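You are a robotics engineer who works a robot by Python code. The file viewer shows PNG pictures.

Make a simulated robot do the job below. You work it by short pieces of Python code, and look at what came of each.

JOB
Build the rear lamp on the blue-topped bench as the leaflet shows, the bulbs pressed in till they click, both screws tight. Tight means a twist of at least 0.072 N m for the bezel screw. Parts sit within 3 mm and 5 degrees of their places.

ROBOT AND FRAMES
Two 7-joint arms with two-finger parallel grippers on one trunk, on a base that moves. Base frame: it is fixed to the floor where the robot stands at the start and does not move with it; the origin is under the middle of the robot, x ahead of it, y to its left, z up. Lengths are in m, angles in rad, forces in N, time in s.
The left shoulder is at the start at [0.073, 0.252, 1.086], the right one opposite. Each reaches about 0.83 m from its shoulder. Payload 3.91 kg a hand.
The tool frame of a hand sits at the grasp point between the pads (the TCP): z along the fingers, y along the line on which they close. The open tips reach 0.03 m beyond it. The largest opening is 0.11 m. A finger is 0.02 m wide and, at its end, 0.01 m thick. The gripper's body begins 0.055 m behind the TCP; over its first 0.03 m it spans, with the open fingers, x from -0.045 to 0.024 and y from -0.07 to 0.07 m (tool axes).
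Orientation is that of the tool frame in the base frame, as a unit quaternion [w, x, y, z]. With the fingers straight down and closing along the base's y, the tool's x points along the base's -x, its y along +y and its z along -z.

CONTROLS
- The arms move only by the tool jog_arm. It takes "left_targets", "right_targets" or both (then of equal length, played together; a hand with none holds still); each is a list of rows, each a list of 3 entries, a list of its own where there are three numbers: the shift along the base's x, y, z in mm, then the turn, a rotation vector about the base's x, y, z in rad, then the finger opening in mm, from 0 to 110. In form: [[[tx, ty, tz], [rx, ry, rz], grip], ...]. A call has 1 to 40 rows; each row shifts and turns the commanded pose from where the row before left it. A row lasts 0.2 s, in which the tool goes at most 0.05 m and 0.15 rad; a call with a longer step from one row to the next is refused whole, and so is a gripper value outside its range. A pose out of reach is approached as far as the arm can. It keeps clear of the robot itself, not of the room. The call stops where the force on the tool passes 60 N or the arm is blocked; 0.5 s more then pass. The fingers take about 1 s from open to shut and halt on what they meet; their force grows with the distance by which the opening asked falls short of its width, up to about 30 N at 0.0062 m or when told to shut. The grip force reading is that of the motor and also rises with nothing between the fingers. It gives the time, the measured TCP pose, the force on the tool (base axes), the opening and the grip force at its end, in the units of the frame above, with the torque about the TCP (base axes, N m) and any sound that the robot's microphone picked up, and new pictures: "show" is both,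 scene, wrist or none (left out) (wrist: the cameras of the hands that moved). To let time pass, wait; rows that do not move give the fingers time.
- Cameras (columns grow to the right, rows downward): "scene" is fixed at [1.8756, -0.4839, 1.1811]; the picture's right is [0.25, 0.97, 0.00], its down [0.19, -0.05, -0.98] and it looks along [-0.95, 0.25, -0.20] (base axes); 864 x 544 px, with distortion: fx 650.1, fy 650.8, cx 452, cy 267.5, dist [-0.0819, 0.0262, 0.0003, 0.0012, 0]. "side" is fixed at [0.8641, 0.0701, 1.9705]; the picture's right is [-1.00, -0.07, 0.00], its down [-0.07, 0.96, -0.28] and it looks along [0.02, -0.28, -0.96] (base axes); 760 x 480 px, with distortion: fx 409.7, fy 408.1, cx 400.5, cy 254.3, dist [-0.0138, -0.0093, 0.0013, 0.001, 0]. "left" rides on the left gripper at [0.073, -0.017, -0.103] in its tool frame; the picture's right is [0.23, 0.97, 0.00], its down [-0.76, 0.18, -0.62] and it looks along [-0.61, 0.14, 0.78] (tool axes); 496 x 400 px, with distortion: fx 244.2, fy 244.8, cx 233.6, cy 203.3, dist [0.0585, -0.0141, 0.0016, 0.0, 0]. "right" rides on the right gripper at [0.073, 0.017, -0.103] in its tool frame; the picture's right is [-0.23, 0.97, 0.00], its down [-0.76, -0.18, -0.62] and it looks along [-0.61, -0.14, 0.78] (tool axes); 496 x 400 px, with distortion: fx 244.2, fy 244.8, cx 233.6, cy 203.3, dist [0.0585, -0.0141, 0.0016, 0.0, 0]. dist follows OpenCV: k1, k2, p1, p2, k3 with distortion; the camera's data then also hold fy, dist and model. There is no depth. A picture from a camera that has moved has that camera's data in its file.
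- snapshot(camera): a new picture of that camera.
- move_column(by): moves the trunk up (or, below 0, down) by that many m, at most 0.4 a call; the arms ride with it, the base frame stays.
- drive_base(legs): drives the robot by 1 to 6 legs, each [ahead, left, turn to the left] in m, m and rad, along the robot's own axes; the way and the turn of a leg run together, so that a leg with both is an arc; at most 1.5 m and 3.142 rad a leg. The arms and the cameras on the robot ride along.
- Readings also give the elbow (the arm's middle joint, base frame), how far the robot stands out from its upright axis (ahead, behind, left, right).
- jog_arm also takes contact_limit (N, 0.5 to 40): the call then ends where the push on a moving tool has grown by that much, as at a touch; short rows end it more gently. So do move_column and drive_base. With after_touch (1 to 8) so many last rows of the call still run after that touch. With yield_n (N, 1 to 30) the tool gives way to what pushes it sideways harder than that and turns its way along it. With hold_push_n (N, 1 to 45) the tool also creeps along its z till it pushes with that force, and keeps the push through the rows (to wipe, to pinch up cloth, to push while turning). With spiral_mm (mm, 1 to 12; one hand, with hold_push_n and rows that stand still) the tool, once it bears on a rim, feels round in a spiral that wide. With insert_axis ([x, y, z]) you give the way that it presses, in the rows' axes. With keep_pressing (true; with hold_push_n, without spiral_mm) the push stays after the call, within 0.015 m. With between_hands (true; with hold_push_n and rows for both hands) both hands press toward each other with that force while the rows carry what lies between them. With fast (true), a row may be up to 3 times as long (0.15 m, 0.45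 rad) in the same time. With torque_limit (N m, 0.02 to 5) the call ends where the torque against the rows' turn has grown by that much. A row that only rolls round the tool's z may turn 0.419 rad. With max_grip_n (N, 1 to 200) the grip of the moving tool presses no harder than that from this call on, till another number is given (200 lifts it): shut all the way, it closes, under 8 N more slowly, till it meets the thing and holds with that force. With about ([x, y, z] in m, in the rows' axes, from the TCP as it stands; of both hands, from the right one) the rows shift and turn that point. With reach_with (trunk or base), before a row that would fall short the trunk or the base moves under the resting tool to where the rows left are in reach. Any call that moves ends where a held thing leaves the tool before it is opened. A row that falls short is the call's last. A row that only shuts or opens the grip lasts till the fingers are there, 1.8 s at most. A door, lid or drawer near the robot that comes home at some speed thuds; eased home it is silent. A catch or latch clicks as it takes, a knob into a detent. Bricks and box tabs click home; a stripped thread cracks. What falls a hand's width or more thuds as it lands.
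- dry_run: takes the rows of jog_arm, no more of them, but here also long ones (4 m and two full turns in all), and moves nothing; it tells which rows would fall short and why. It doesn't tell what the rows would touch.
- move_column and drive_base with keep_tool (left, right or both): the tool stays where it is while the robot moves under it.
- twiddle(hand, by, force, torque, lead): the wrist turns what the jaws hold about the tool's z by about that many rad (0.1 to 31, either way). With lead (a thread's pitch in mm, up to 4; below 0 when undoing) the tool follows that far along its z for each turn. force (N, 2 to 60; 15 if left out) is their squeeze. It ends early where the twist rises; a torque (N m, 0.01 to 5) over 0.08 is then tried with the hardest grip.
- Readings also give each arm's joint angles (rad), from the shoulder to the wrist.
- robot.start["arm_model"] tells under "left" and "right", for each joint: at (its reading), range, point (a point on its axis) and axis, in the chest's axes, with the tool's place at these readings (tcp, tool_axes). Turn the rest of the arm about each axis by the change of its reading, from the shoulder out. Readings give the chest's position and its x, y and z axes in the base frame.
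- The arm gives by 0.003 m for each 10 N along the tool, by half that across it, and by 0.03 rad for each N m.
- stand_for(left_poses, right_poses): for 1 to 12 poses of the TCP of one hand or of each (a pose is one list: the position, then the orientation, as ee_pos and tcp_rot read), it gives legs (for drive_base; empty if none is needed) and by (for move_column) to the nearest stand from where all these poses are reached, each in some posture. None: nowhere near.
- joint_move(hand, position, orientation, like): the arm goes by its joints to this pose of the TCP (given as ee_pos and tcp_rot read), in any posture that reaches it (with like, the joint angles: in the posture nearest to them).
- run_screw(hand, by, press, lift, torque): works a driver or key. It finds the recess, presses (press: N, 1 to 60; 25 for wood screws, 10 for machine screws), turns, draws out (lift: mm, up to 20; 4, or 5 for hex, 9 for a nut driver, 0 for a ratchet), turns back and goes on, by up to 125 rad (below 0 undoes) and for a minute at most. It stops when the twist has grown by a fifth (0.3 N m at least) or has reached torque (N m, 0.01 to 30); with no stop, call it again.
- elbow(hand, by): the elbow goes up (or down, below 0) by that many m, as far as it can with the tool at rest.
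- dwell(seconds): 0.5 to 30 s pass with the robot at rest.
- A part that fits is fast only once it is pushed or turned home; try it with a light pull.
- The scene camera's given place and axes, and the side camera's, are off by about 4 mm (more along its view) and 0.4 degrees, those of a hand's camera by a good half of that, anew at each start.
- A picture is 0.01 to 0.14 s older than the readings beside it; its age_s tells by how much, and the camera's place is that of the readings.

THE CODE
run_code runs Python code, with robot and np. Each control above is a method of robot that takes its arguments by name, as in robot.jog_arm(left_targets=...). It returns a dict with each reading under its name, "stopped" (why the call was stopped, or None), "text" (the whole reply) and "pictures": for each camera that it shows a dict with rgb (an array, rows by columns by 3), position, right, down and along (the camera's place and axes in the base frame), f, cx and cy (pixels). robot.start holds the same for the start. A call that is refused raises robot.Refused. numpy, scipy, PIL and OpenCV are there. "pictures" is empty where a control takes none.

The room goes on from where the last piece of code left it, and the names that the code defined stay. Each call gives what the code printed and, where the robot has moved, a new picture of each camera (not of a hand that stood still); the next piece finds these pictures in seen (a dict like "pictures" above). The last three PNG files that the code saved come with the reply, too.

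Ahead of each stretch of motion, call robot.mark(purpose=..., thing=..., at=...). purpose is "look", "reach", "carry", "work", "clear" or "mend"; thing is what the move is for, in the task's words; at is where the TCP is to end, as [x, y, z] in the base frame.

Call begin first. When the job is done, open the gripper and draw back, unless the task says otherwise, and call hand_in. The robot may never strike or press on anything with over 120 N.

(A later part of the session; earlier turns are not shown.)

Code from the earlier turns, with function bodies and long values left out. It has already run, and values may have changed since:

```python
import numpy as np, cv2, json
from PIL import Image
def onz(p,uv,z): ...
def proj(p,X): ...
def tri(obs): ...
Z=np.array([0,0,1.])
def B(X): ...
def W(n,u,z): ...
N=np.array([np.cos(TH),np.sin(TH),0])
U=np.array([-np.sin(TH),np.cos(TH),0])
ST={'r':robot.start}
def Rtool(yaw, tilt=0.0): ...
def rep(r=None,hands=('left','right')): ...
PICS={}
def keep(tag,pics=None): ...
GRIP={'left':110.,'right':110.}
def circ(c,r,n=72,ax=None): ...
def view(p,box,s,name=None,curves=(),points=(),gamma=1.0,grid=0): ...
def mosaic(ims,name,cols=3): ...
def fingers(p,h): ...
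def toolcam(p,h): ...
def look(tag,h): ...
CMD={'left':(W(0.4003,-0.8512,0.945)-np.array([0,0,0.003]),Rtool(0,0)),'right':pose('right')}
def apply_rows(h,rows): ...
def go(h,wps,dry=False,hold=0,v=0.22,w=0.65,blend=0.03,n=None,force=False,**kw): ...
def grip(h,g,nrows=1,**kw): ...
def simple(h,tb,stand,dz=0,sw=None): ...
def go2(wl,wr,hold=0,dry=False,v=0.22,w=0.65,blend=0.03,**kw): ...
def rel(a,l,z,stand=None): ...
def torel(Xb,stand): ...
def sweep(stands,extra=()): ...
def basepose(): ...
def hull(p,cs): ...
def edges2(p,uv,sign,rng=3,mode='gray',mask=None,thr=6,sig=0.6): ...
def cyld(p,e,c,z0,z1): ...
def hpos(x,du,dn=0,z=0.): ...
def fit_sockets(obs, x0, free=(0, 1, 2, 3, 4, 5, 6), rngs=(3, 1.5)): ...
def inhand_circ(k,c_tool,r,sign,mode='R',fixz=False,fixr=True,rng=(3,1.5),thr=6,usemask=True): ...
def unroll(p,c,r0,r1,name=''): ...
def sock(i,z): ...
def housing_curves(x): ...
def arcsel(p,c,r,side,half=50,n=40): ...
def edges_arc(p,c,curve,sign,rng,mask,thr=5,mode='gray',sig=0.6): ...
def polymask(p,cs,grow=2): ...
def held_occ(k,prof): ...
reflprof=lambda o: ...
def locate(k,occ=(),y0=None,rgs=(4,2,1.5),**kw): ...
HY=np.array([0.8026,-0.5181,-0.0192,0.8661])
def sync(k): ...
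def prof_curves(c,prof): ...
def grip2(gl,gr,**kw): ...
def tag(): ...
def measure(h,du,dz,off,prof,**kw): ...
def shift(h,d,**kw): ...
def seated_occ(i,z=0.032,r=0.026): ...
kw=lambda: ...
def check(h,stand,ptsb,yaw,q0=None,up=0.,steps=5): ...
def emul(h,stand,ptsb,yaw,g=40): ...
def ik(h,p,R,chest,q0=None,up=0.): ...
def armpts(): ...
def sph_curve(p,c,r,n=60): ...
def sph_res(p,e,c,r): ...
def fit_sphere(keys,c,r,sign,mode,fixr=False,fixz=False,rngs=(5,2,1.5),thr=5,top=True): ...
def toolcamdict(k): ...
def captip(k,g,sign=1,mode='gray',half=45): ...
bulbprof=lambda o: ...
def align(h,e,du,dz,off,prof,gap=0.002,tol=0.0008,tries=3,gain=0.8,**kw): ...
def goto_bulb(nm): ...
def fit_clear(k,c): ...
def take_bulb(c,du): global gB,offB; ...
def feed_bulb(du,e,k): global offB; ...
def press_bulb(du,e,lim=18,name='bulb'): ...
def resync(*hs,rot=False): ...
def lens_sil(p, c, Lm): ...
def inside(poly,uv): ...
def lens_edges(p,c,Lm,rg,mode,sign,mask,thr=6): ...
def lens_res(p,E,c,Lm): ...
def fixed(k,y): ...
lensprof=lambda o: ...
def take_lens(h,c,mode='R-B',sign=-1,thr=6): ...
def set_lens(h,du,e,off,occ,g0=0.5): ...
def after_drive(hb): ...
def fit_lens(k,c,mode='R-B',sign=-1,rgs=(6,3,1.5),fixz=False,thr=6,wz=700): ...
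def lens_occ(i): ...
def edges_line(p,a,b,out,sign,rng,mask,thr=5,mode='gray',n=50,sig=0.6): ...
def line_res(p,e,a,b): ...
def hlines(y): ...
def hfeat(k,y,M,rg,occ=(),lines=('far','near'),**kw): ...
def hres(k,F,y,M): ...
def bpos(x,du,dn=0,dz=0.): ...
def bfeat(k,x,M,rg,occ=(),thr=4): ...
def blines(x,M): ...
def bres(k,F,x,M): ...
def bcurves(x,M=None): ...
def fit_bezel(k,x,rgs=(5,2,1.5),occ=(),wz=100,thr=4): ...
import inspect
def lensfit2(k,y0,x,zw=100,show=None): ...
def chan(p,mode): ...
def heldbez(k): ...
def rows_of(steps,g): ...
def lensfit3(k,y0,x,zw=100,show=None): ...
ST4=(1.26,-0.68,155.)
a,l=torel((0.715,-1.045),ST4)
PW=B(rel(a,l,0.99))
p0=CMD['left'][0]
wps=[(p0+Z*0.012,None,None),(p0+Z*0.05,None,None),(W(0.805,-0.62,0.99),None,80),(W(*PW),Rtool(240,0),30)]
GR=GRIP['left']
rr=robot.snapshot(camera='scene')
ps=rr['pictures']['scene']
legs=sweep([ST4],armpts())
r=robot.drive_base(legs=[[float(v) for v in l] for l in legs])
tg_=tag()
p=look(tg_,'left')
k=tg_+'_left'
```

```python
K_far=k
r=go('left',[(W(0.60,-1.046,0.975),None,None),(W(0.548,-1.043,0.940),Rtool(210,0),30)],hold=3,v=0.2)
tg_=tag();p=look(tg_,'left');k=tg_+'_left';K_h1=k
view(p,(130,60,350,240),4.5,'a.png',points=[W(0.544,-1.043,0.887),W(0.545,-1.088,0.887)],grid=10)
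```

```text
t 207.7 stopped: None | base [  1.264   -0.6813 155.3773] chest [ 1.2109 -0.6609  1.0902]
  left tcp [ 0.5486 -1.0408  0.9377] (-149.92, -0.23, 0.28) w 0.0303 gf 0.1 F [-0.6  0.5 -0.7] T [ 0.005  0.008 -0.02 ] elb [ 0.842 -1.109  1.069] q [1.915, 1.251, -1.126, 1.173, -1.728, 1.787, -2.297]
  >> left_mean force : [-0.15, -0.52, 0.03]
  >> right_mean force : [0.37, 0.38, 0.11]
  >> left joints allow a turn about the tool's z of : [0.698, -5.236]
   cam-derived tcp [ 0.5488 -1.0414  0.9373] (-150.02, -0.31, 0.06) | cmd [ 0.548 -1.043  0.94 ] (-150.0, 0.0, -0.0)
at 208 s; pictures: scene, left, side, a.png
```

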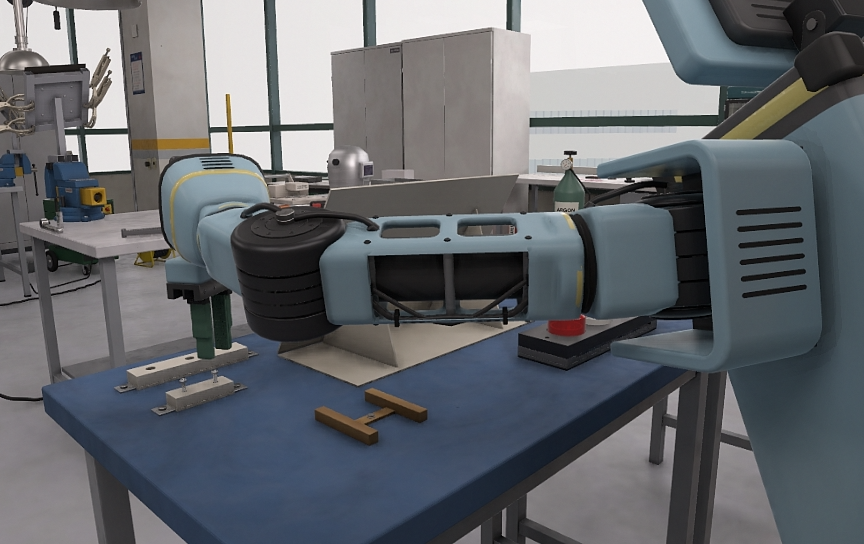

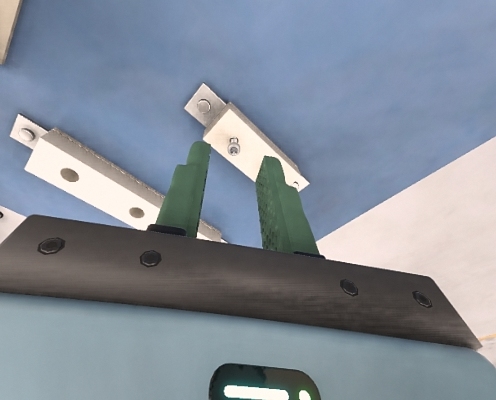

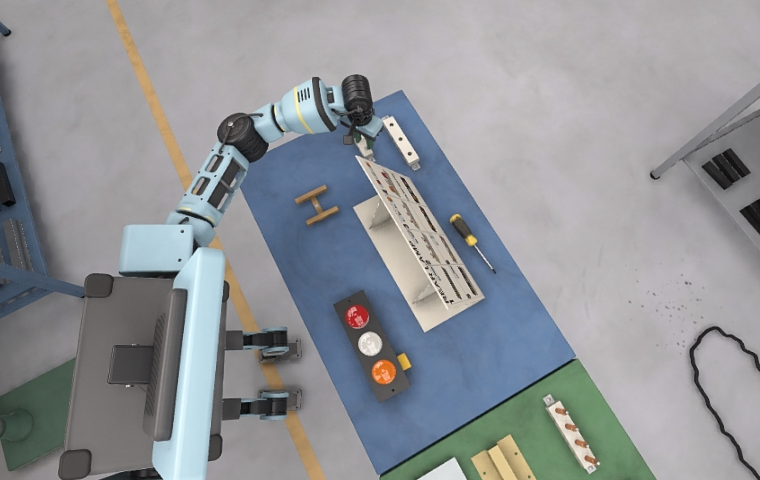

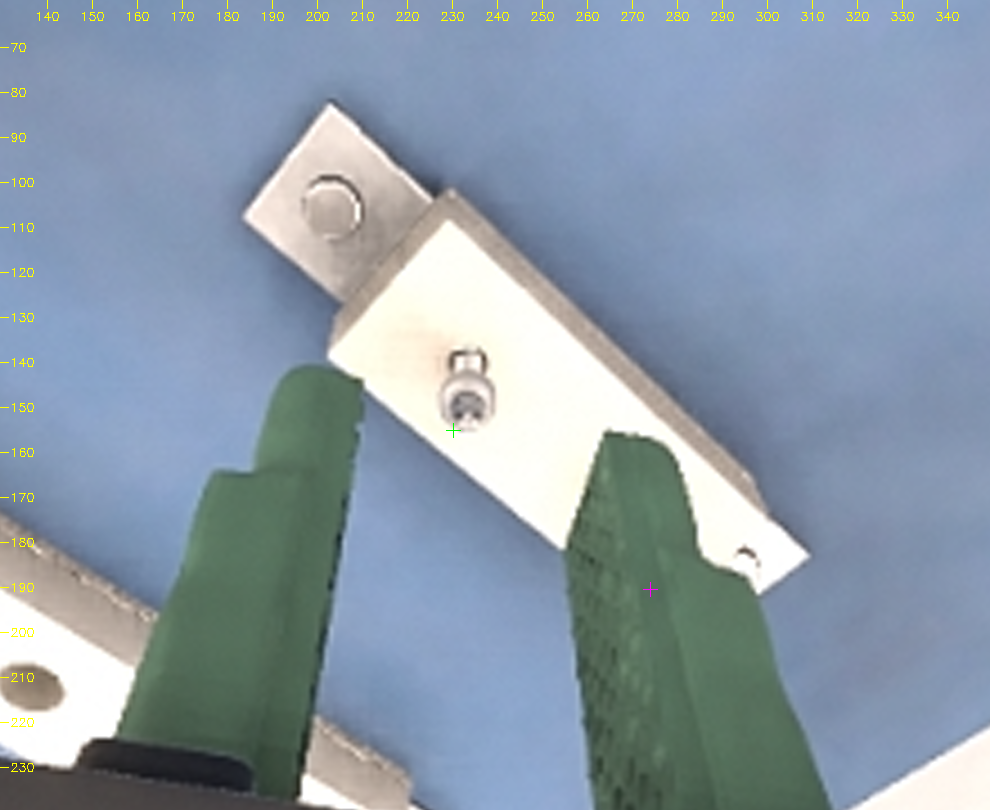

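```python
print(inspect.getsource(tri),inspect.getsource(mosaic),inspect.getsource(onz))
a=view(p,(218,128,250,162),16,None,grid=5)
pf=PICS[K_far]
b=view(pf,(108,198,140,232),16,None,grid=5)
Image.fromarray(np.hstack([a,b])).save('a.png')
rr=robot.snapshot(camera='scene');ps=rr['pictures']['scene']
view(ps,(160,335,250,415),11,'b.png',grid=10)
```

```text
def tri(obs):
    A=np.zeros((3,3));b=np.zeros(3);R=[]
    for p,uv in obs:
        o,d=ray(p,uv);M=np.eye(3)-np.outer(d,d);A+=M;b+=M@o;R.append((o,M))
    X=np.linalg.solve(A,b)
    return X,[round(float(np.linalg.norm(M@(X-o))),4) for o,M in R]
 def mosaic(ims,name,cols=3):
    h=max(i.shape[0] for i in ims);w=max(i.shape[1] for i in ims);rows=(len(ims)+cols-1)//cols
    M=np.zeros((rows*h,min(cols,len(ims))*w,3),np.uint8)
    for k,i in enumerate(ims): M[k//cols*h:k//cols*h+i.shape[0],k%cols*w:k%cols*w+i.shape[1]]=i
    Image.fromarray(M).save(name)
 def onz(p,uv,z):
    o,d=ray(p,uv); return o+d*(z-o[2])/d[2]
at 208 s; pictures: a.png, b.png
```

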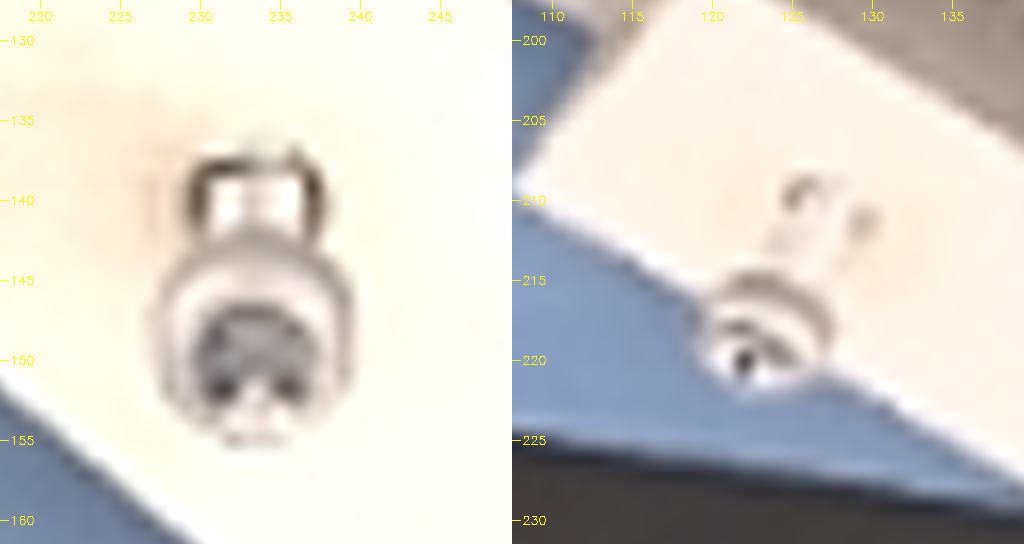

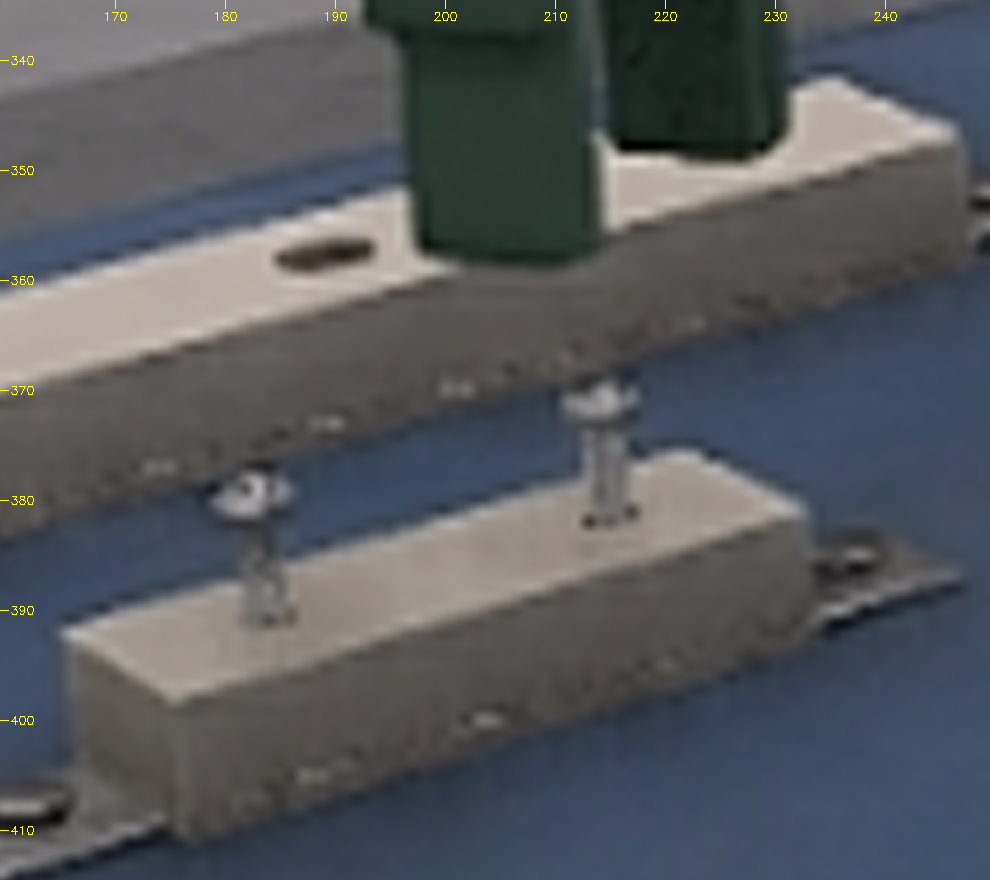

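```python
ph=PICS[K_h1]
for nm,u1,u2 in(('head',(233.4,149.6),(122.9,219.2)),('hole',(233.3,140.5),(127.0,211.5)),('corner',(202.4,138.4),(108.4,209.3)),('tabcorner',(203,82.3),(106.6,178.2)),('tabc2',(183.5,107.5),(97,190))):
    X,e=tri([(ph,u1),(pf,u2)]);print(nm,B(X),e)
t,R=toolcam(ph,'left')
# scene: scale
Xh=W(0.548,-1.044,0.888);d=(Xh-ps['position'])@ps['along'];print('scene mm/px',d/ps['f']*1000, proj(ps,Xh),proj(ps,Xh-Z*0.01))
for s in(-1,1):
    print(s,proj(ps,t+R@np.array([[0.01,s*0.020,0.03],[-0.01,s*0.020,0.03],[0,s*0.02,0.03]])))
```

```text
head [ 0.5472 -1.0436  0.8838] [0.0007, 0.0007]
hole [ 0.5477 -1.0432  0.8706] [0.001, 0.001]
corner [ 0.5322 -1.0264  0.8675] [0.0011, 0.0011]
tabcorner [ 0.5588 -1.0041  0.8528] [0.001, 0.001]
tabc2 [ 0.5358 -1.0041  0.8536] [0.0011, 0.0011]
scene mm/px 1.292250693847837 [[218.1996 364.8682]] [[218.8074 372.0889]]
-1 [[193.5344 298.4566]
 [208.4959 321.9118]
 [234.8548 349.2121]]
1 [[236.9101 295.9748]
 [222.7463 321.0007]
 [203.3534 351.4822]]
at 208 s; pictures: none, as the robot has not moved
```

```python
for s in(-1,1):
    print(s,proj(ps,t+np.array([[0.01,s*0.020,0.03],[-0.01,s*0.020,0.03],[0,s*0.02,0.03],[0,s*0.025,0.03]])@R.T).round(1).tolist())
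def scurves(c,zu=0.8805):
    # c: point on the axis; zu: underside of the head
    f=lambda z:np.r_[c[:2],z]
    return [circ(f(zu),0.0046,28),circ(f(zu+0.0022),0.0046,28),circ(f(0.8685),0.003,20),circ(f(zu+0.0037),0.0025,16)]
c1=onz(ph,(233.4,148.2),0.8815);print(B(c1),R.T@(c1-t));c2=onz(ph,(233.4,140.3),0.8685);print(B(c2),R.T@(c2-t))
view(ph,(218,128,250,162),24,'a.png',curves=scurves(c1))
```

```text
-1 [[234.2, 346.3], [220.9, 345.3], [227.5, 345.8], [229.6, 344.6]]
1 [[217.5, 356.0], [203.8, 354.8], [210.6, 355.4], [208.4, 356.7]]
[ 0.5474 -1.0428  0.8815] [-0.0023  0.0005  0.0558]
[ 0.5474 -1.0428  0.8685] [-0.0023  0.0005  0.0688]
at 208 s; pictures: a.png
```

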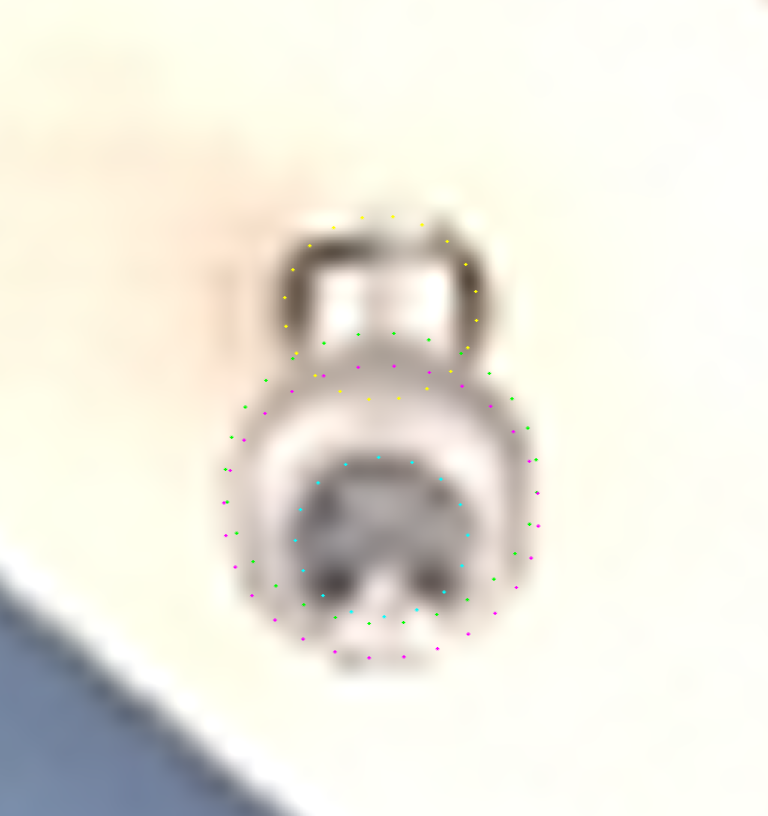

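```python
q,F=toolcamdict(K_h1)
def intool(k,uv,z):
    q,F=toolcamdict(k);return F@onz(q,uv,-z)
for nm,uv in(('L near',(210,143.6)),('R near',(264.2,155.3)),('R far',(255.3,181.3))):
    print(nm,[(intool(K_h1,uv,z)*1000).round(2).tolist() for z in(0.029,0.030,0.031)])
view(ph,(180,130,290,200),9,'a.png',curves=fingers(ph,'left'),grid=10)
```

```text
L near [[10.1, -16.28, 29.0], [9.63, -16.27, 30.0], [9.15, -16.27, 31.0]]
R near [[10.13, 16.47, 29.0], [9.65, 16.72, 30.0], [9.17, 16.98, 31.0]]
R far [[-8.83, 16.53, 29.0], [-9.45, 16.78, 30.0], [-10.07, 17.03, 31.0]]
at 208 s; pictures: a.png
```

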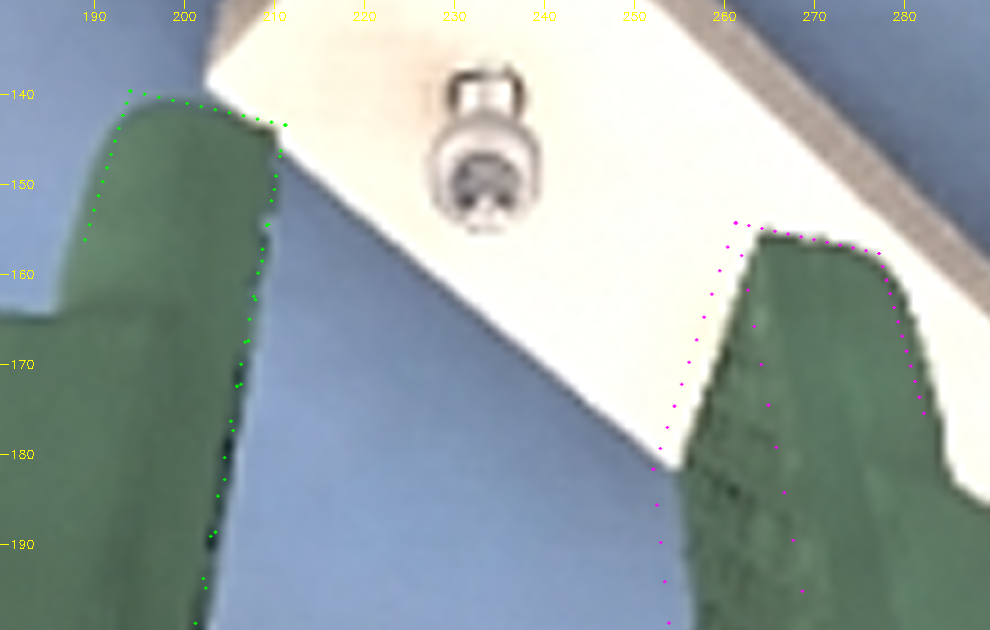

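```python
t,R=toolcam(ph,'left')
d=R@np.array([-0.0021,0.0003,0.0275])
# the command stood 2.7 mm above and 1.8 mm beside the measured pose
t0=CMD['left'][0];print(B(t0-t)*1000)
r=go('left',[(t0+d-0.5*(t0-t),None,22)],hold=2,n=4)
tg_=tag();p=look(tg_,'left');k=tg_+'_left';t,R=toolcam(p,'left')
rr=robot.snapshot(camera='scene');ps=rr['pictures']['scene']
c=onz(ph,(233.4,148.2),0.8815);print(R.T@(c-t))
a=view(p,(200,125,270,195),10,None,curves=scurves(c),grid=10);b=view(ps,(180,335,250,405),10,None,grid=10,gamma=0.7)
Image.fromarray(np.hstack([a,b])).save('a.png')
```

```text
[-0.8139 -1.6216  2.6788]
t 209.3 stopped: None | base [  1.264   -0.6813 155.3773] chest [ 1.2109 -0.6609  1.0902]
  left tcp [ 0.5482 -1.0424  0.9117] (-149.82, -0.23, 0.28) w 0.0225 gf 0.2 F [ 0.5 -0.3 -0.4] T [-0.008 -0.031 -0.01 ] elb [ 0.847 -1.108  1.061] q [1.857, 1.255, -1.134, 1.175, -1.717, 1.721, -2.297]
  >> left_mean force : [-0.07, 0.01, 0.18]
  >> right_mean force : [0.39, 0.01, 0.44]
  >> left joints allow a turn about the tool's z of : [0.698, -5.236]
   cam-derived tcp [ 0.5479 -1.0421  0.9111] (-149.85, -0.29, 0.16) | cmd [ 0.5469 -1.0434  0.9111] (-150.0, 0.0, -0.0)
[-0.001   0.0003  0.0296]
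at 209 s; pictures: scene, left, side, a.png
```

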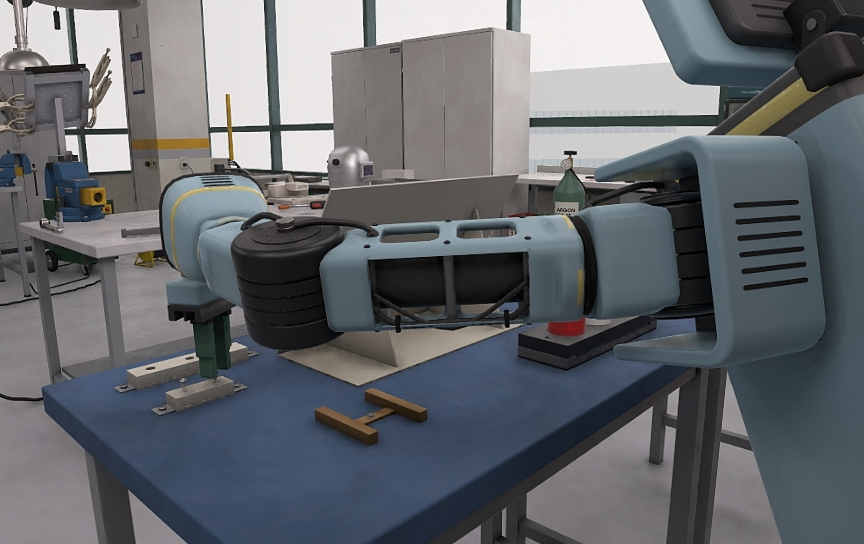

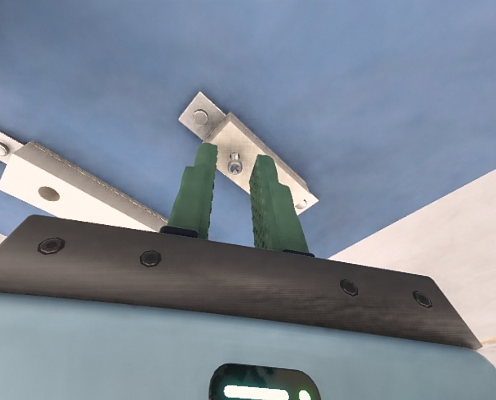

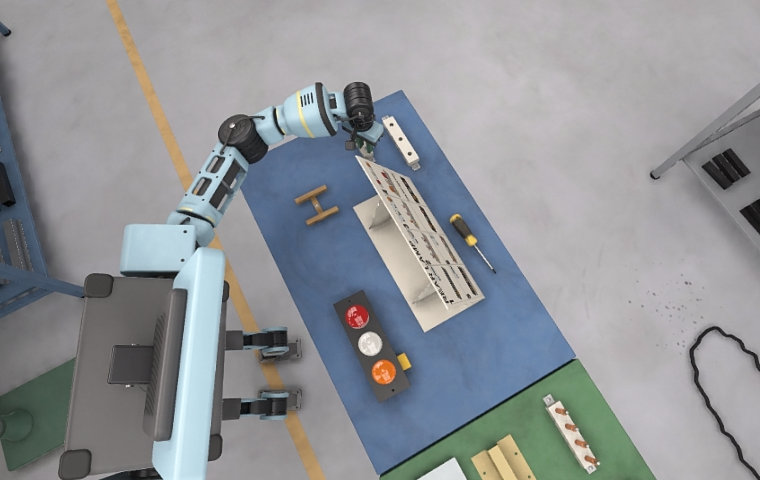

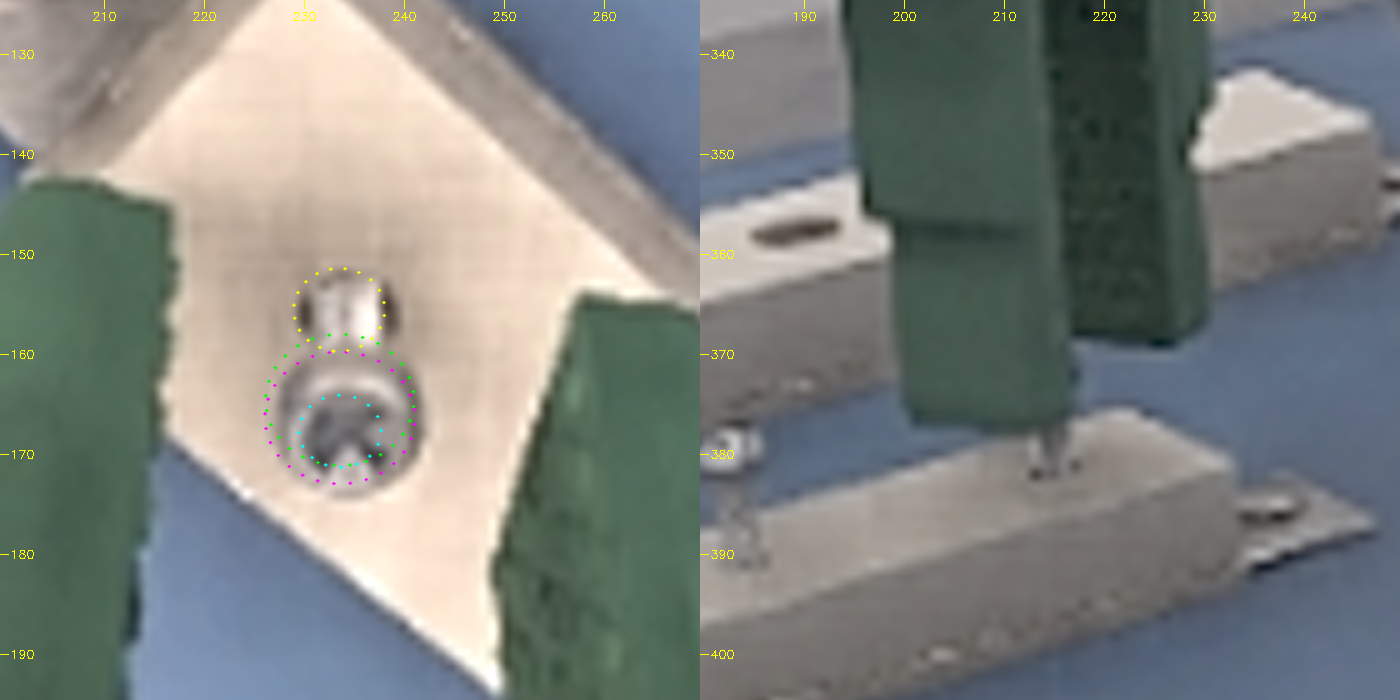

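```python
d=R@np.array([-0.0012,0.0004,0.0022])
rows=[[[float(v) for v in d*1000],[0,0,0],22.],[[0,0,0],[0,0,0],22.],[[0,0,0],[0,0,0],0.]]
r=robot.jog_arm(left_targets=rows,max_grip_n=20);apply_rows('left',rows);rep(r,('left',))
tg_=tag();p=look(tg_,'left');k=tg_+'_left';t,R=toolcam(p,'left')
rr=robot.snapshot(camera='scene');ps=rr['pictures']['scene']
print(R.T@(c-t))
a=view(p,(200,125,270,195),10,None,curves=scurves(c),grid=10);b=view(ps,(180,335,250,405),10,None,grid=10,gamma=0.7)
Image.fromarray(np.hstack([a,b])).save('a.png')
```

```text
t 210.6 stopped: None | base [  1.264   -0.6813 155.3773] chest [ 1.2089 -0.6604  1.0893]
  left tcp [ 0.546  -1.0434  0.9083] (-149.82, -0.23, 0.28) w 0.008 gf 21.7 F [-0.3 -0.3 -0.1] T [ 0.011  0.017 -0.02 ] elb [ 0.845 -1.107  1.065] q [1.909, 1.258, -1.215, 1.162, -1.691, 1.7, -2.302]
  >> left_mean force : [0.0, 0.12, 0.13]
  >> right_mean force : [0.34, -0.22, -0.02]
  >> left joints allow a turn about the tool's z of : [0.698, -5.236]
   cam-derived tcp [ 0.5464 -1.0429  0.9082] (-149.97, -0.32, 0.12) | cmd [ 0.5461 -1.0444  0.9089] (-150.0, 0.0, -0.0)
[0.0008 0.0003 0.0267]
at 211 s; pictures: scene, left, side, a.png
```

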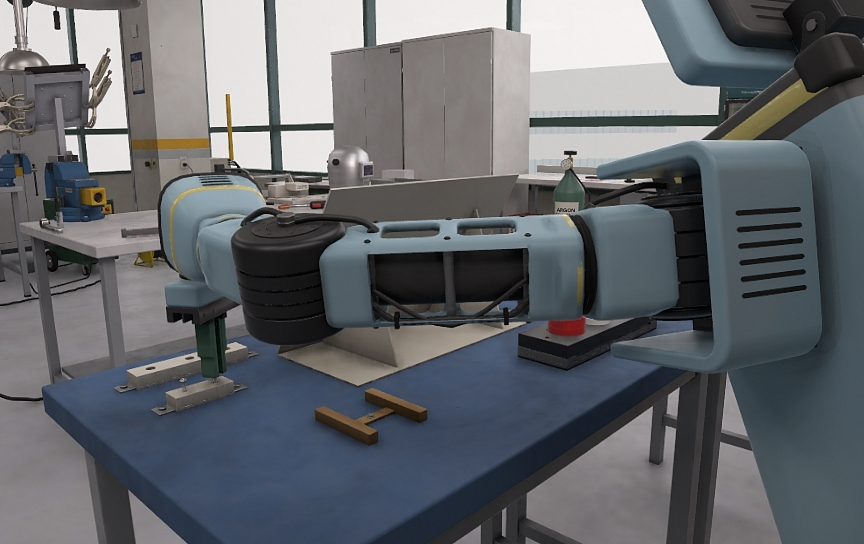

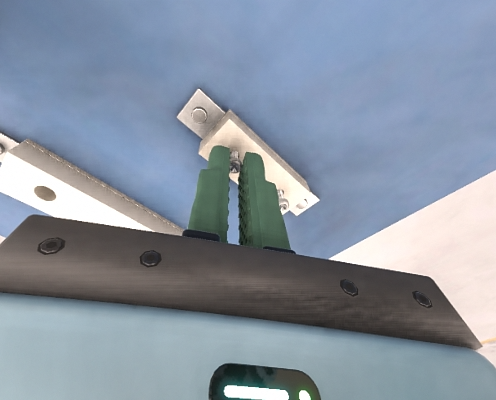

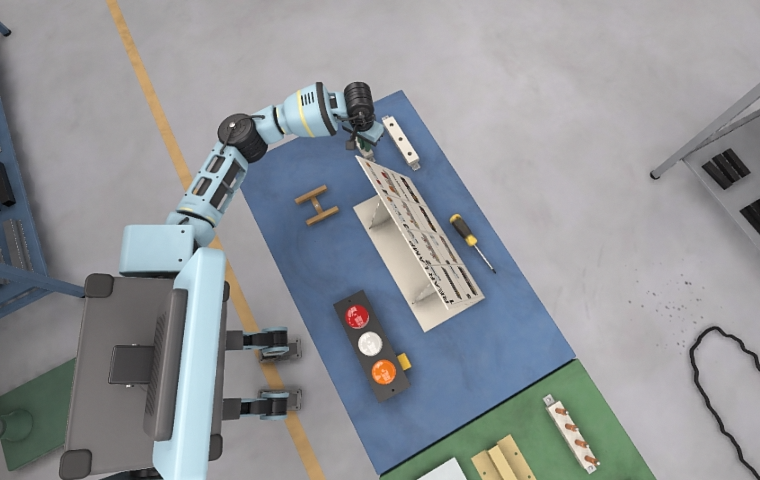

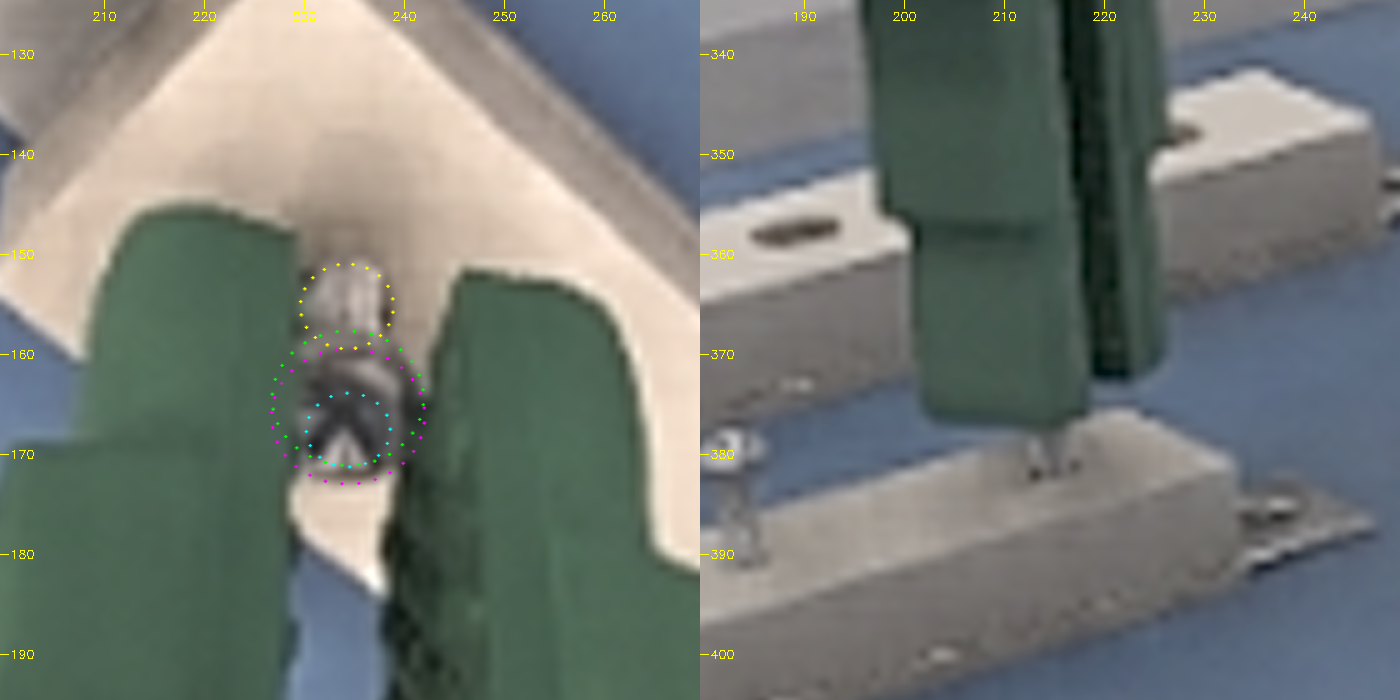

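```python
K_g1=k
robot.mark(purpose='carry',thing='bezel screw',at=[float(v) for v in hpos(HY,-0.128,0,0.925)])
p0=CMD['left'][0]
r=go('left',[(p0+Z*0.012,None,None),(p0+Z*0.045,None,None)],v=0.08,blend=0.005)
tg_=tag();p=look(tg_,'left');k=tg_+'_left';t,R=toolcam(p,'left');K_l1=k
rr=robot.snapshot(camera='scene');ps=rr['pictures']['scene'];keep(tg_,rr['pictures'])
a=view(p,(205,115,265,185),10,None,grid=10);b=view(ps,(185,320,245,390),10,None,grid=10,gamma=0.7)
Image.fromarray(np.hstack([a,b])).save('a.png')
```

```text
t 212.1 stopped: None | base [  1.264   -0.6813 155.3773] chest [ 1.2108 -0.6596  1.0916]
  left tcp [ 0.5456 -1.0432  0.9536] (-149.82, -0.23, 0.28) w 0.0079 gf 22.1 F [-0.3  0.2 -0.4] T [ 0.047 -0.019  0.   ] elb [ 0.841 -1.102  1.078] q [2.03, 1.243, -1.234, 1.138, -1.703, 1.799, -2.311]
  >> left joints allow a turn about the tool's z of : [0.698, -5.236]
   cam-derived tcp [ 0.546  -1.0432  0.9539] (-149.84, -0.38, 0.11) | cmd [ 0.5461 -1.0444  0.9539] (-150.0, 0.0, -0.0)
at 212 s; pictures: scene, left, side, a.png
```

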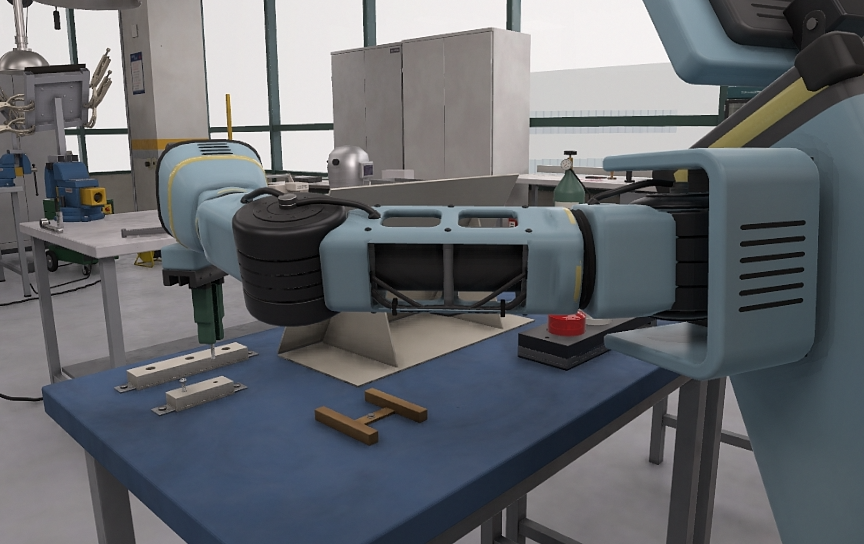

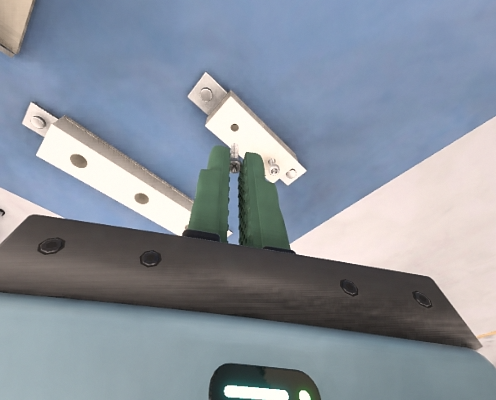

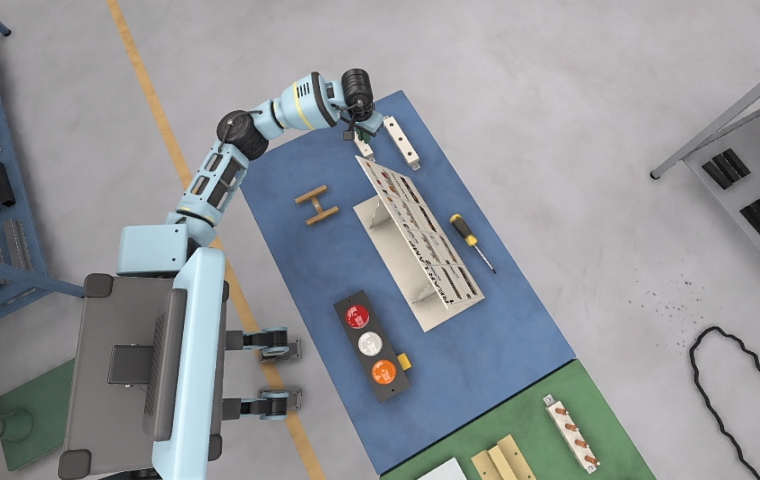

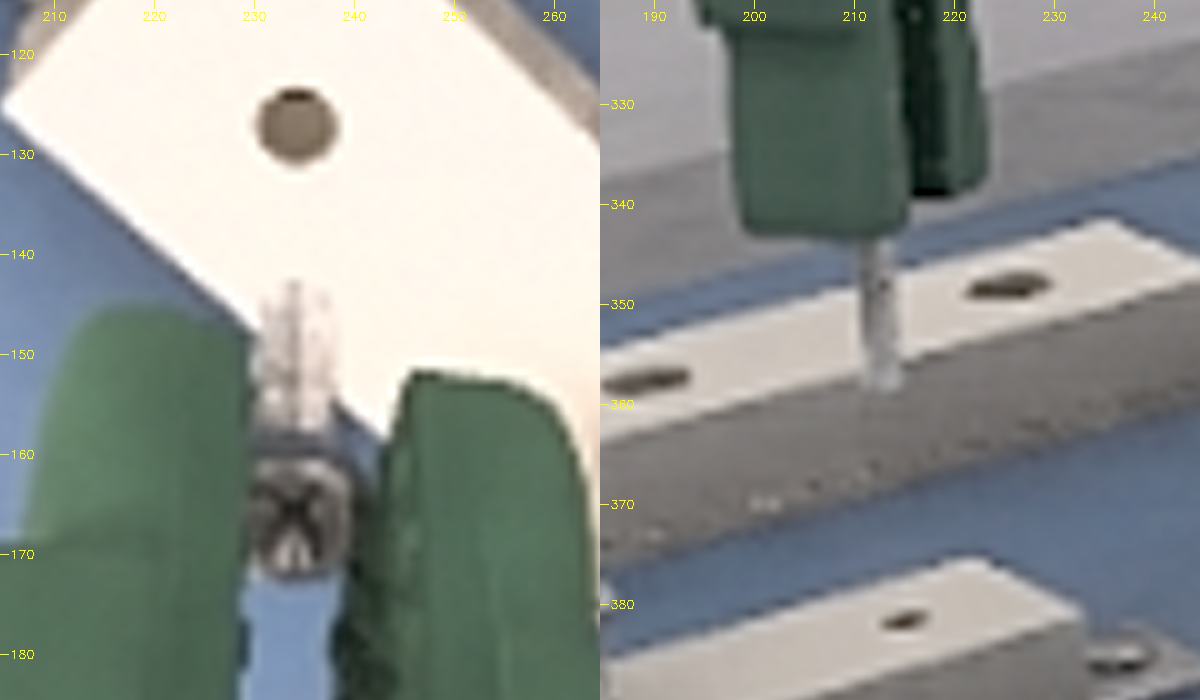

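```python
XS=np.array([0.8005,-0.5168,-0.0235,0.8892])
H1=bpos(XS,-0.128);H2=bpos(XS,0.128);print(B(H1),B(H2))
Y0=270+np.degrees(XS[2])
wps=[(W(0.60,-1.046,0.975),Rtool(215,0),None),(W(0.72,-1.03,0.98),Rtool(235,0),None),(W(0.79,-0.84,0.98),Rtool(275,0),None),(H1+Z*0.075-U*0.03,Rtool(Y0+36,0),None),(H1+Z*0.063,Rtool(Y0+38,0),None)]
print(check('left',basepose(),[B(CMD['left'][0])]+[B(w_[0]) for w_ in wps],270,np.array(ST['r']['left_joint angles']),steps=2).round(3)[:,[0,1,2,4,5]])
r=go('left',wps,hold=4,v=0.22)
tg_=tag();p=look(tg_,'left');k=tg_+'_left';t,R=toolcam(p,'left')
rr=robot.snapshot(camera='scene');ps=rr['pictures']['scene'];keep(tg_,rr['pictures'])
a=view(p,(195,105,275,185),9,None,grid=10,curves=[circ(H1,0.0032,20)]);b=view(ps,(505,290,585,370),9,None,grid=10,gamma=0.6)
Image.fromarray(np.hstack([a,b])).save('a.png')
```

```text
[ 0.7975 -0.6448  0.8892] [ 0.8035 -0.3888  0.8892]
[[ 0.546 -1.044  0.954  0.07   0.573]
 [ 0.573 -1.045  0.964  0.07   0.549]
 [ 0.6   -1.046  0.975  0.071  0.525]
 [ 0.66  -1.038  0.978  0.065  0.47 ]
 [ 0.72  -1.03   0.98   0.085  0.41 ]
 [ 0.755 -0.935  0.98   0.058  0.351]
 [ 0.79  -0.84   0.98   0.088  0.316]
 [ 0.794 -0.757  0.972  0.092  0.331]
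 [ 0.797 -0.675  0.964  0.09   0.365]
 [ 0.797 -0.66   0.958  0.085  0.373]
 [ 0.797 -0.645  0.952  0.08   0.381]]
t 216.4 stopped: None | base [  1.264   -0.6813 155.3773] chest [ 1.2098 -0.6596  1.0877]
  left tcp [ 0.7953 -0.645   0.9505] (-53.47, -0.11, -0.02) w 0.0079 gf 21.9 F [ 0.5  0.  -1. ] T [-0.002 -0.022 -0.02 ] elb [ 0.762 -0.945  1.076] q [2.077, 0.703, -1.332, 2.058, -1.496, 1.773, 0.85]
  >> left_mean force : [0.01, 0.25, -0.11]
  >> right_mean force : [0.01, 0.21, 0.23]
  >> left joints allow a turn about the tool's z of : [3.84, -2.094]
   cam-derived tcp [ 0.7956 -0.6456  0.9493] (-53.62, -0.14, 0.05) | cmd [ 0.7975 -0.6448  0.9522] (-53.35, 0.0, -0.0)
at 216 s; pictures: scene, left, side, a.png
```

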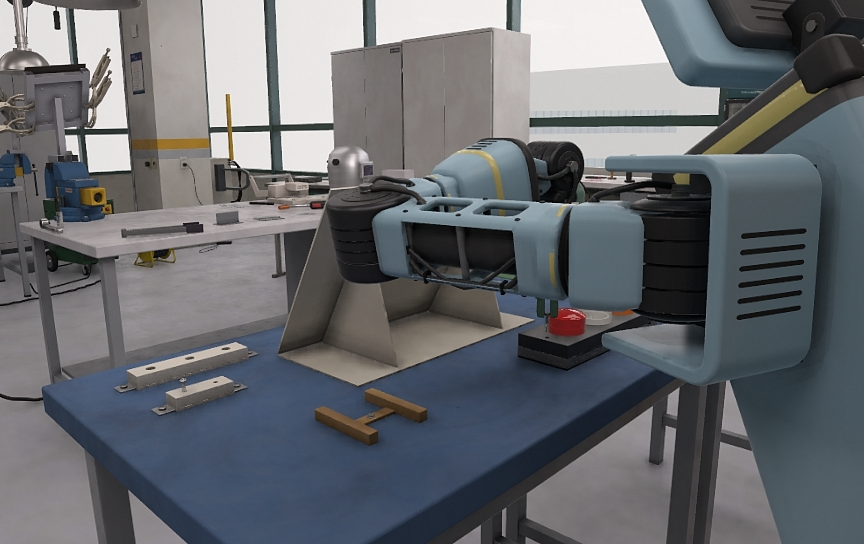

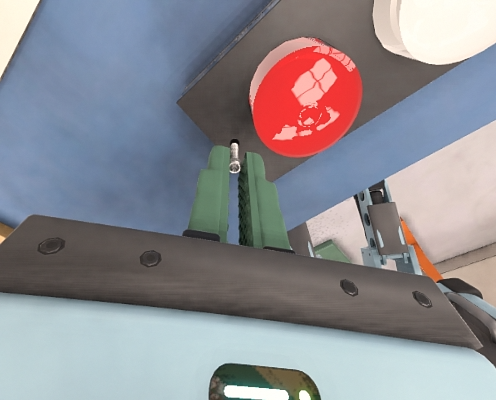

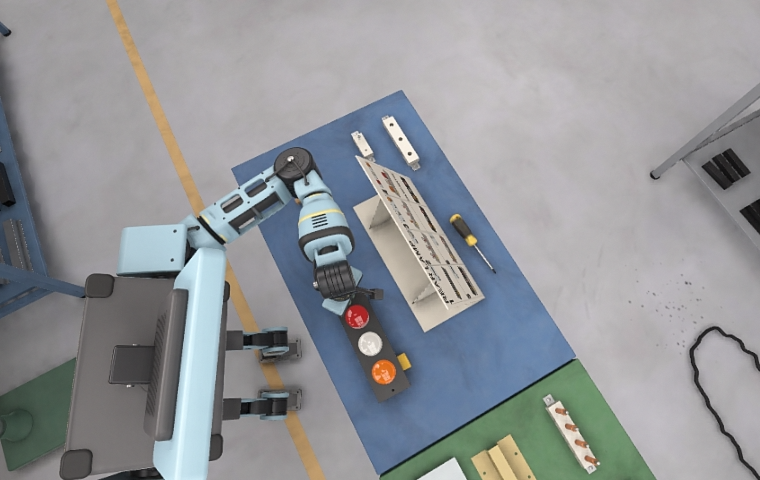

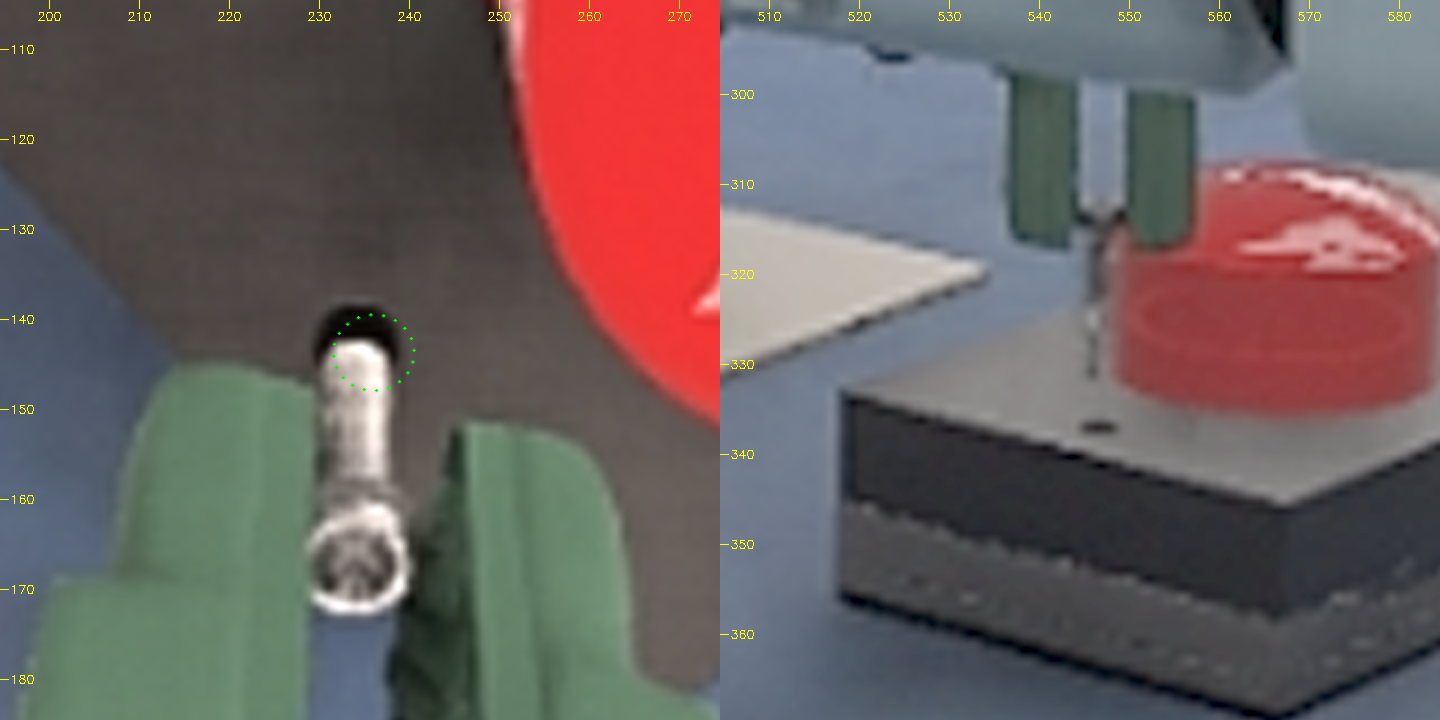

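```python
K_h1b=k
hx=onz(p,(234.2,142.7),0.8892);print('hole',B(hx),R.T@(hx-t))
for z in(0.052,0.053,0.054): print(z,intool(k,(233.9,145.4),z))
for z in(0.025,0.026): print(z,intool(k,(234.0,166.6),z))
def toolpts(k,P_): t,R=toolcam(PICS[k],k.split('_')[1]);return t+np.array(P_)@R.T
def tcirc(k,c,r_,n=20): a=np.linspace(0,2*np.pi,n,endpoint=False);return toolpts(k,np.array(c)+r_*np.c_[np.cos(a),np.sin(a),0*a])
view(p,(214,130,254,180),18,'a.png',curves=[circ(hx,0.0032,20),tcirc(k,[0.0005,0.0001,0.0528],0.0024),tcirc(k,[0.0008,0.0001,0.0278],0.0045),tcirc(k,[0.0008,0.0001,0.0255],0.0045)],gamma=0.7)
print('scene mm/px',(hx-ps['position'])@ps['along']/ps['f']*1000,proj(ps,hx),proj(ps,toolpts(k,[[0.0005,0,0.053],[0,0,0.03]])))
```

```text
hole [ 0.796  -0.6452  0.8892] [-0.0001  0.0005  0.0601]
0.052 [ 0.0016 -0.0001  0.052 ]
0.053 [0.0011 0.     0.053 ]
0.054 [0.0007 0.0001 0.054 ]
0.025 [0.0008 0.0001 0.025 ]
0.026 [0.0003 0.0003 0.026 ]
scene mm/px 1.4813195787770963 [[550.5161 335.5473]] [[550.2793 330.8028]
 [550.7804 315.9437]]
at 216 s; pictures: a.png
```

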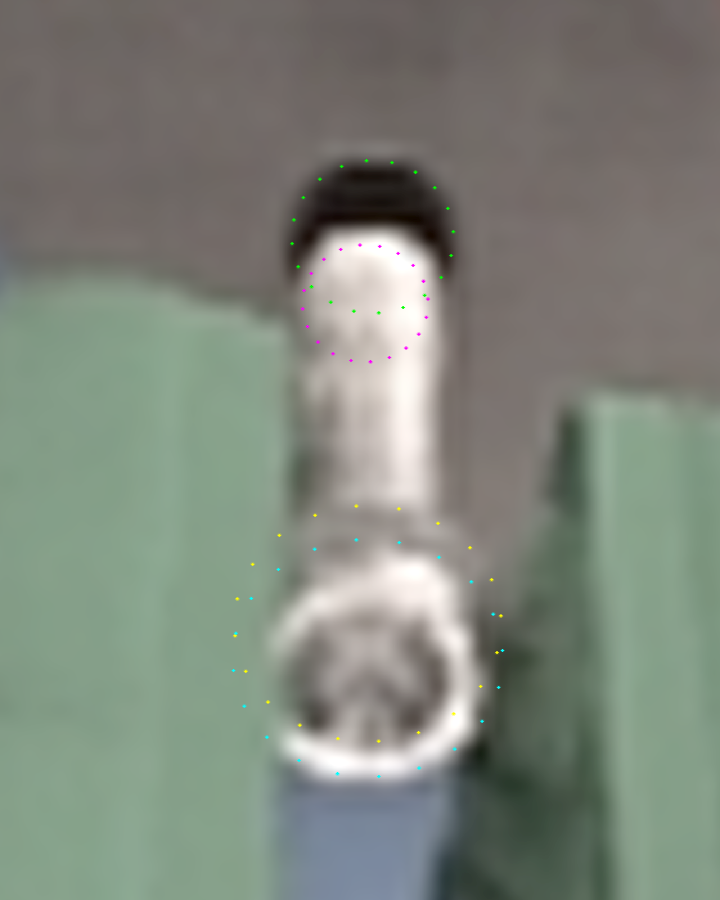

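```python
r=shift('left',N*(-0.0002)-U*0.0008-Z*0.006,hold=2,n=2)
def look2(box=(214,130,254,180),sbox=(520,300,570,350)):
    global k,p,t,R,ps
    tg_=tag();p=look(tg_,'left');k=tg_+'_left';t,R=toolcam(p,'left')
    rr=robot.snapshot(camera='scene');ps=rr['pictures']['scene'];keep(tg_,rr['pictures'])
    a=view(p,box,800/(box[3]-box[1]),None,grid=5,gamma=0.7);b=view(ps,sbox,800/(sbox[3]-sbox[1]),None,grid=5,gamma=0.6)
    Image.fromarray(np.hstack([a[:800],b[:800]])).save('a.png')
look2()
```

```text
t 217.3 stopped: None | base [  1.264   -0.6813 155.3773] chest [ 1.2098 -0.6596  1.0877]
  left tcp [ 0.7953 -0.6452  0.9447] (-53.47, -0.11, -0.02) w 0.0079 gf 21.0 F [-0.3 -0.1  0.1] T [-0.006  0.028  0.01 ] elb [ 0.76  -0.947  1.07 ] q [2.068, 0.707, -1.335, 2.063, -1.506, 1.766, 0.85]
  >> left_mean force : [0.2, -0.61, -0.02]
  >> right_mean force : [-0.16, 0.07, 0.07]
  >> left joints allow a turn about the tool's z of : [3.84, -2.094]
   cam-derived tcp [ 0.7947 -0.6461  0.9443] (-53.55, -0.17, -0.01) | cmd [ 0.7973 -0.6456  0.9462] (-53.35, 0.0, -0.0)
at 217 s; pictures: scene, left, side, a.png
```

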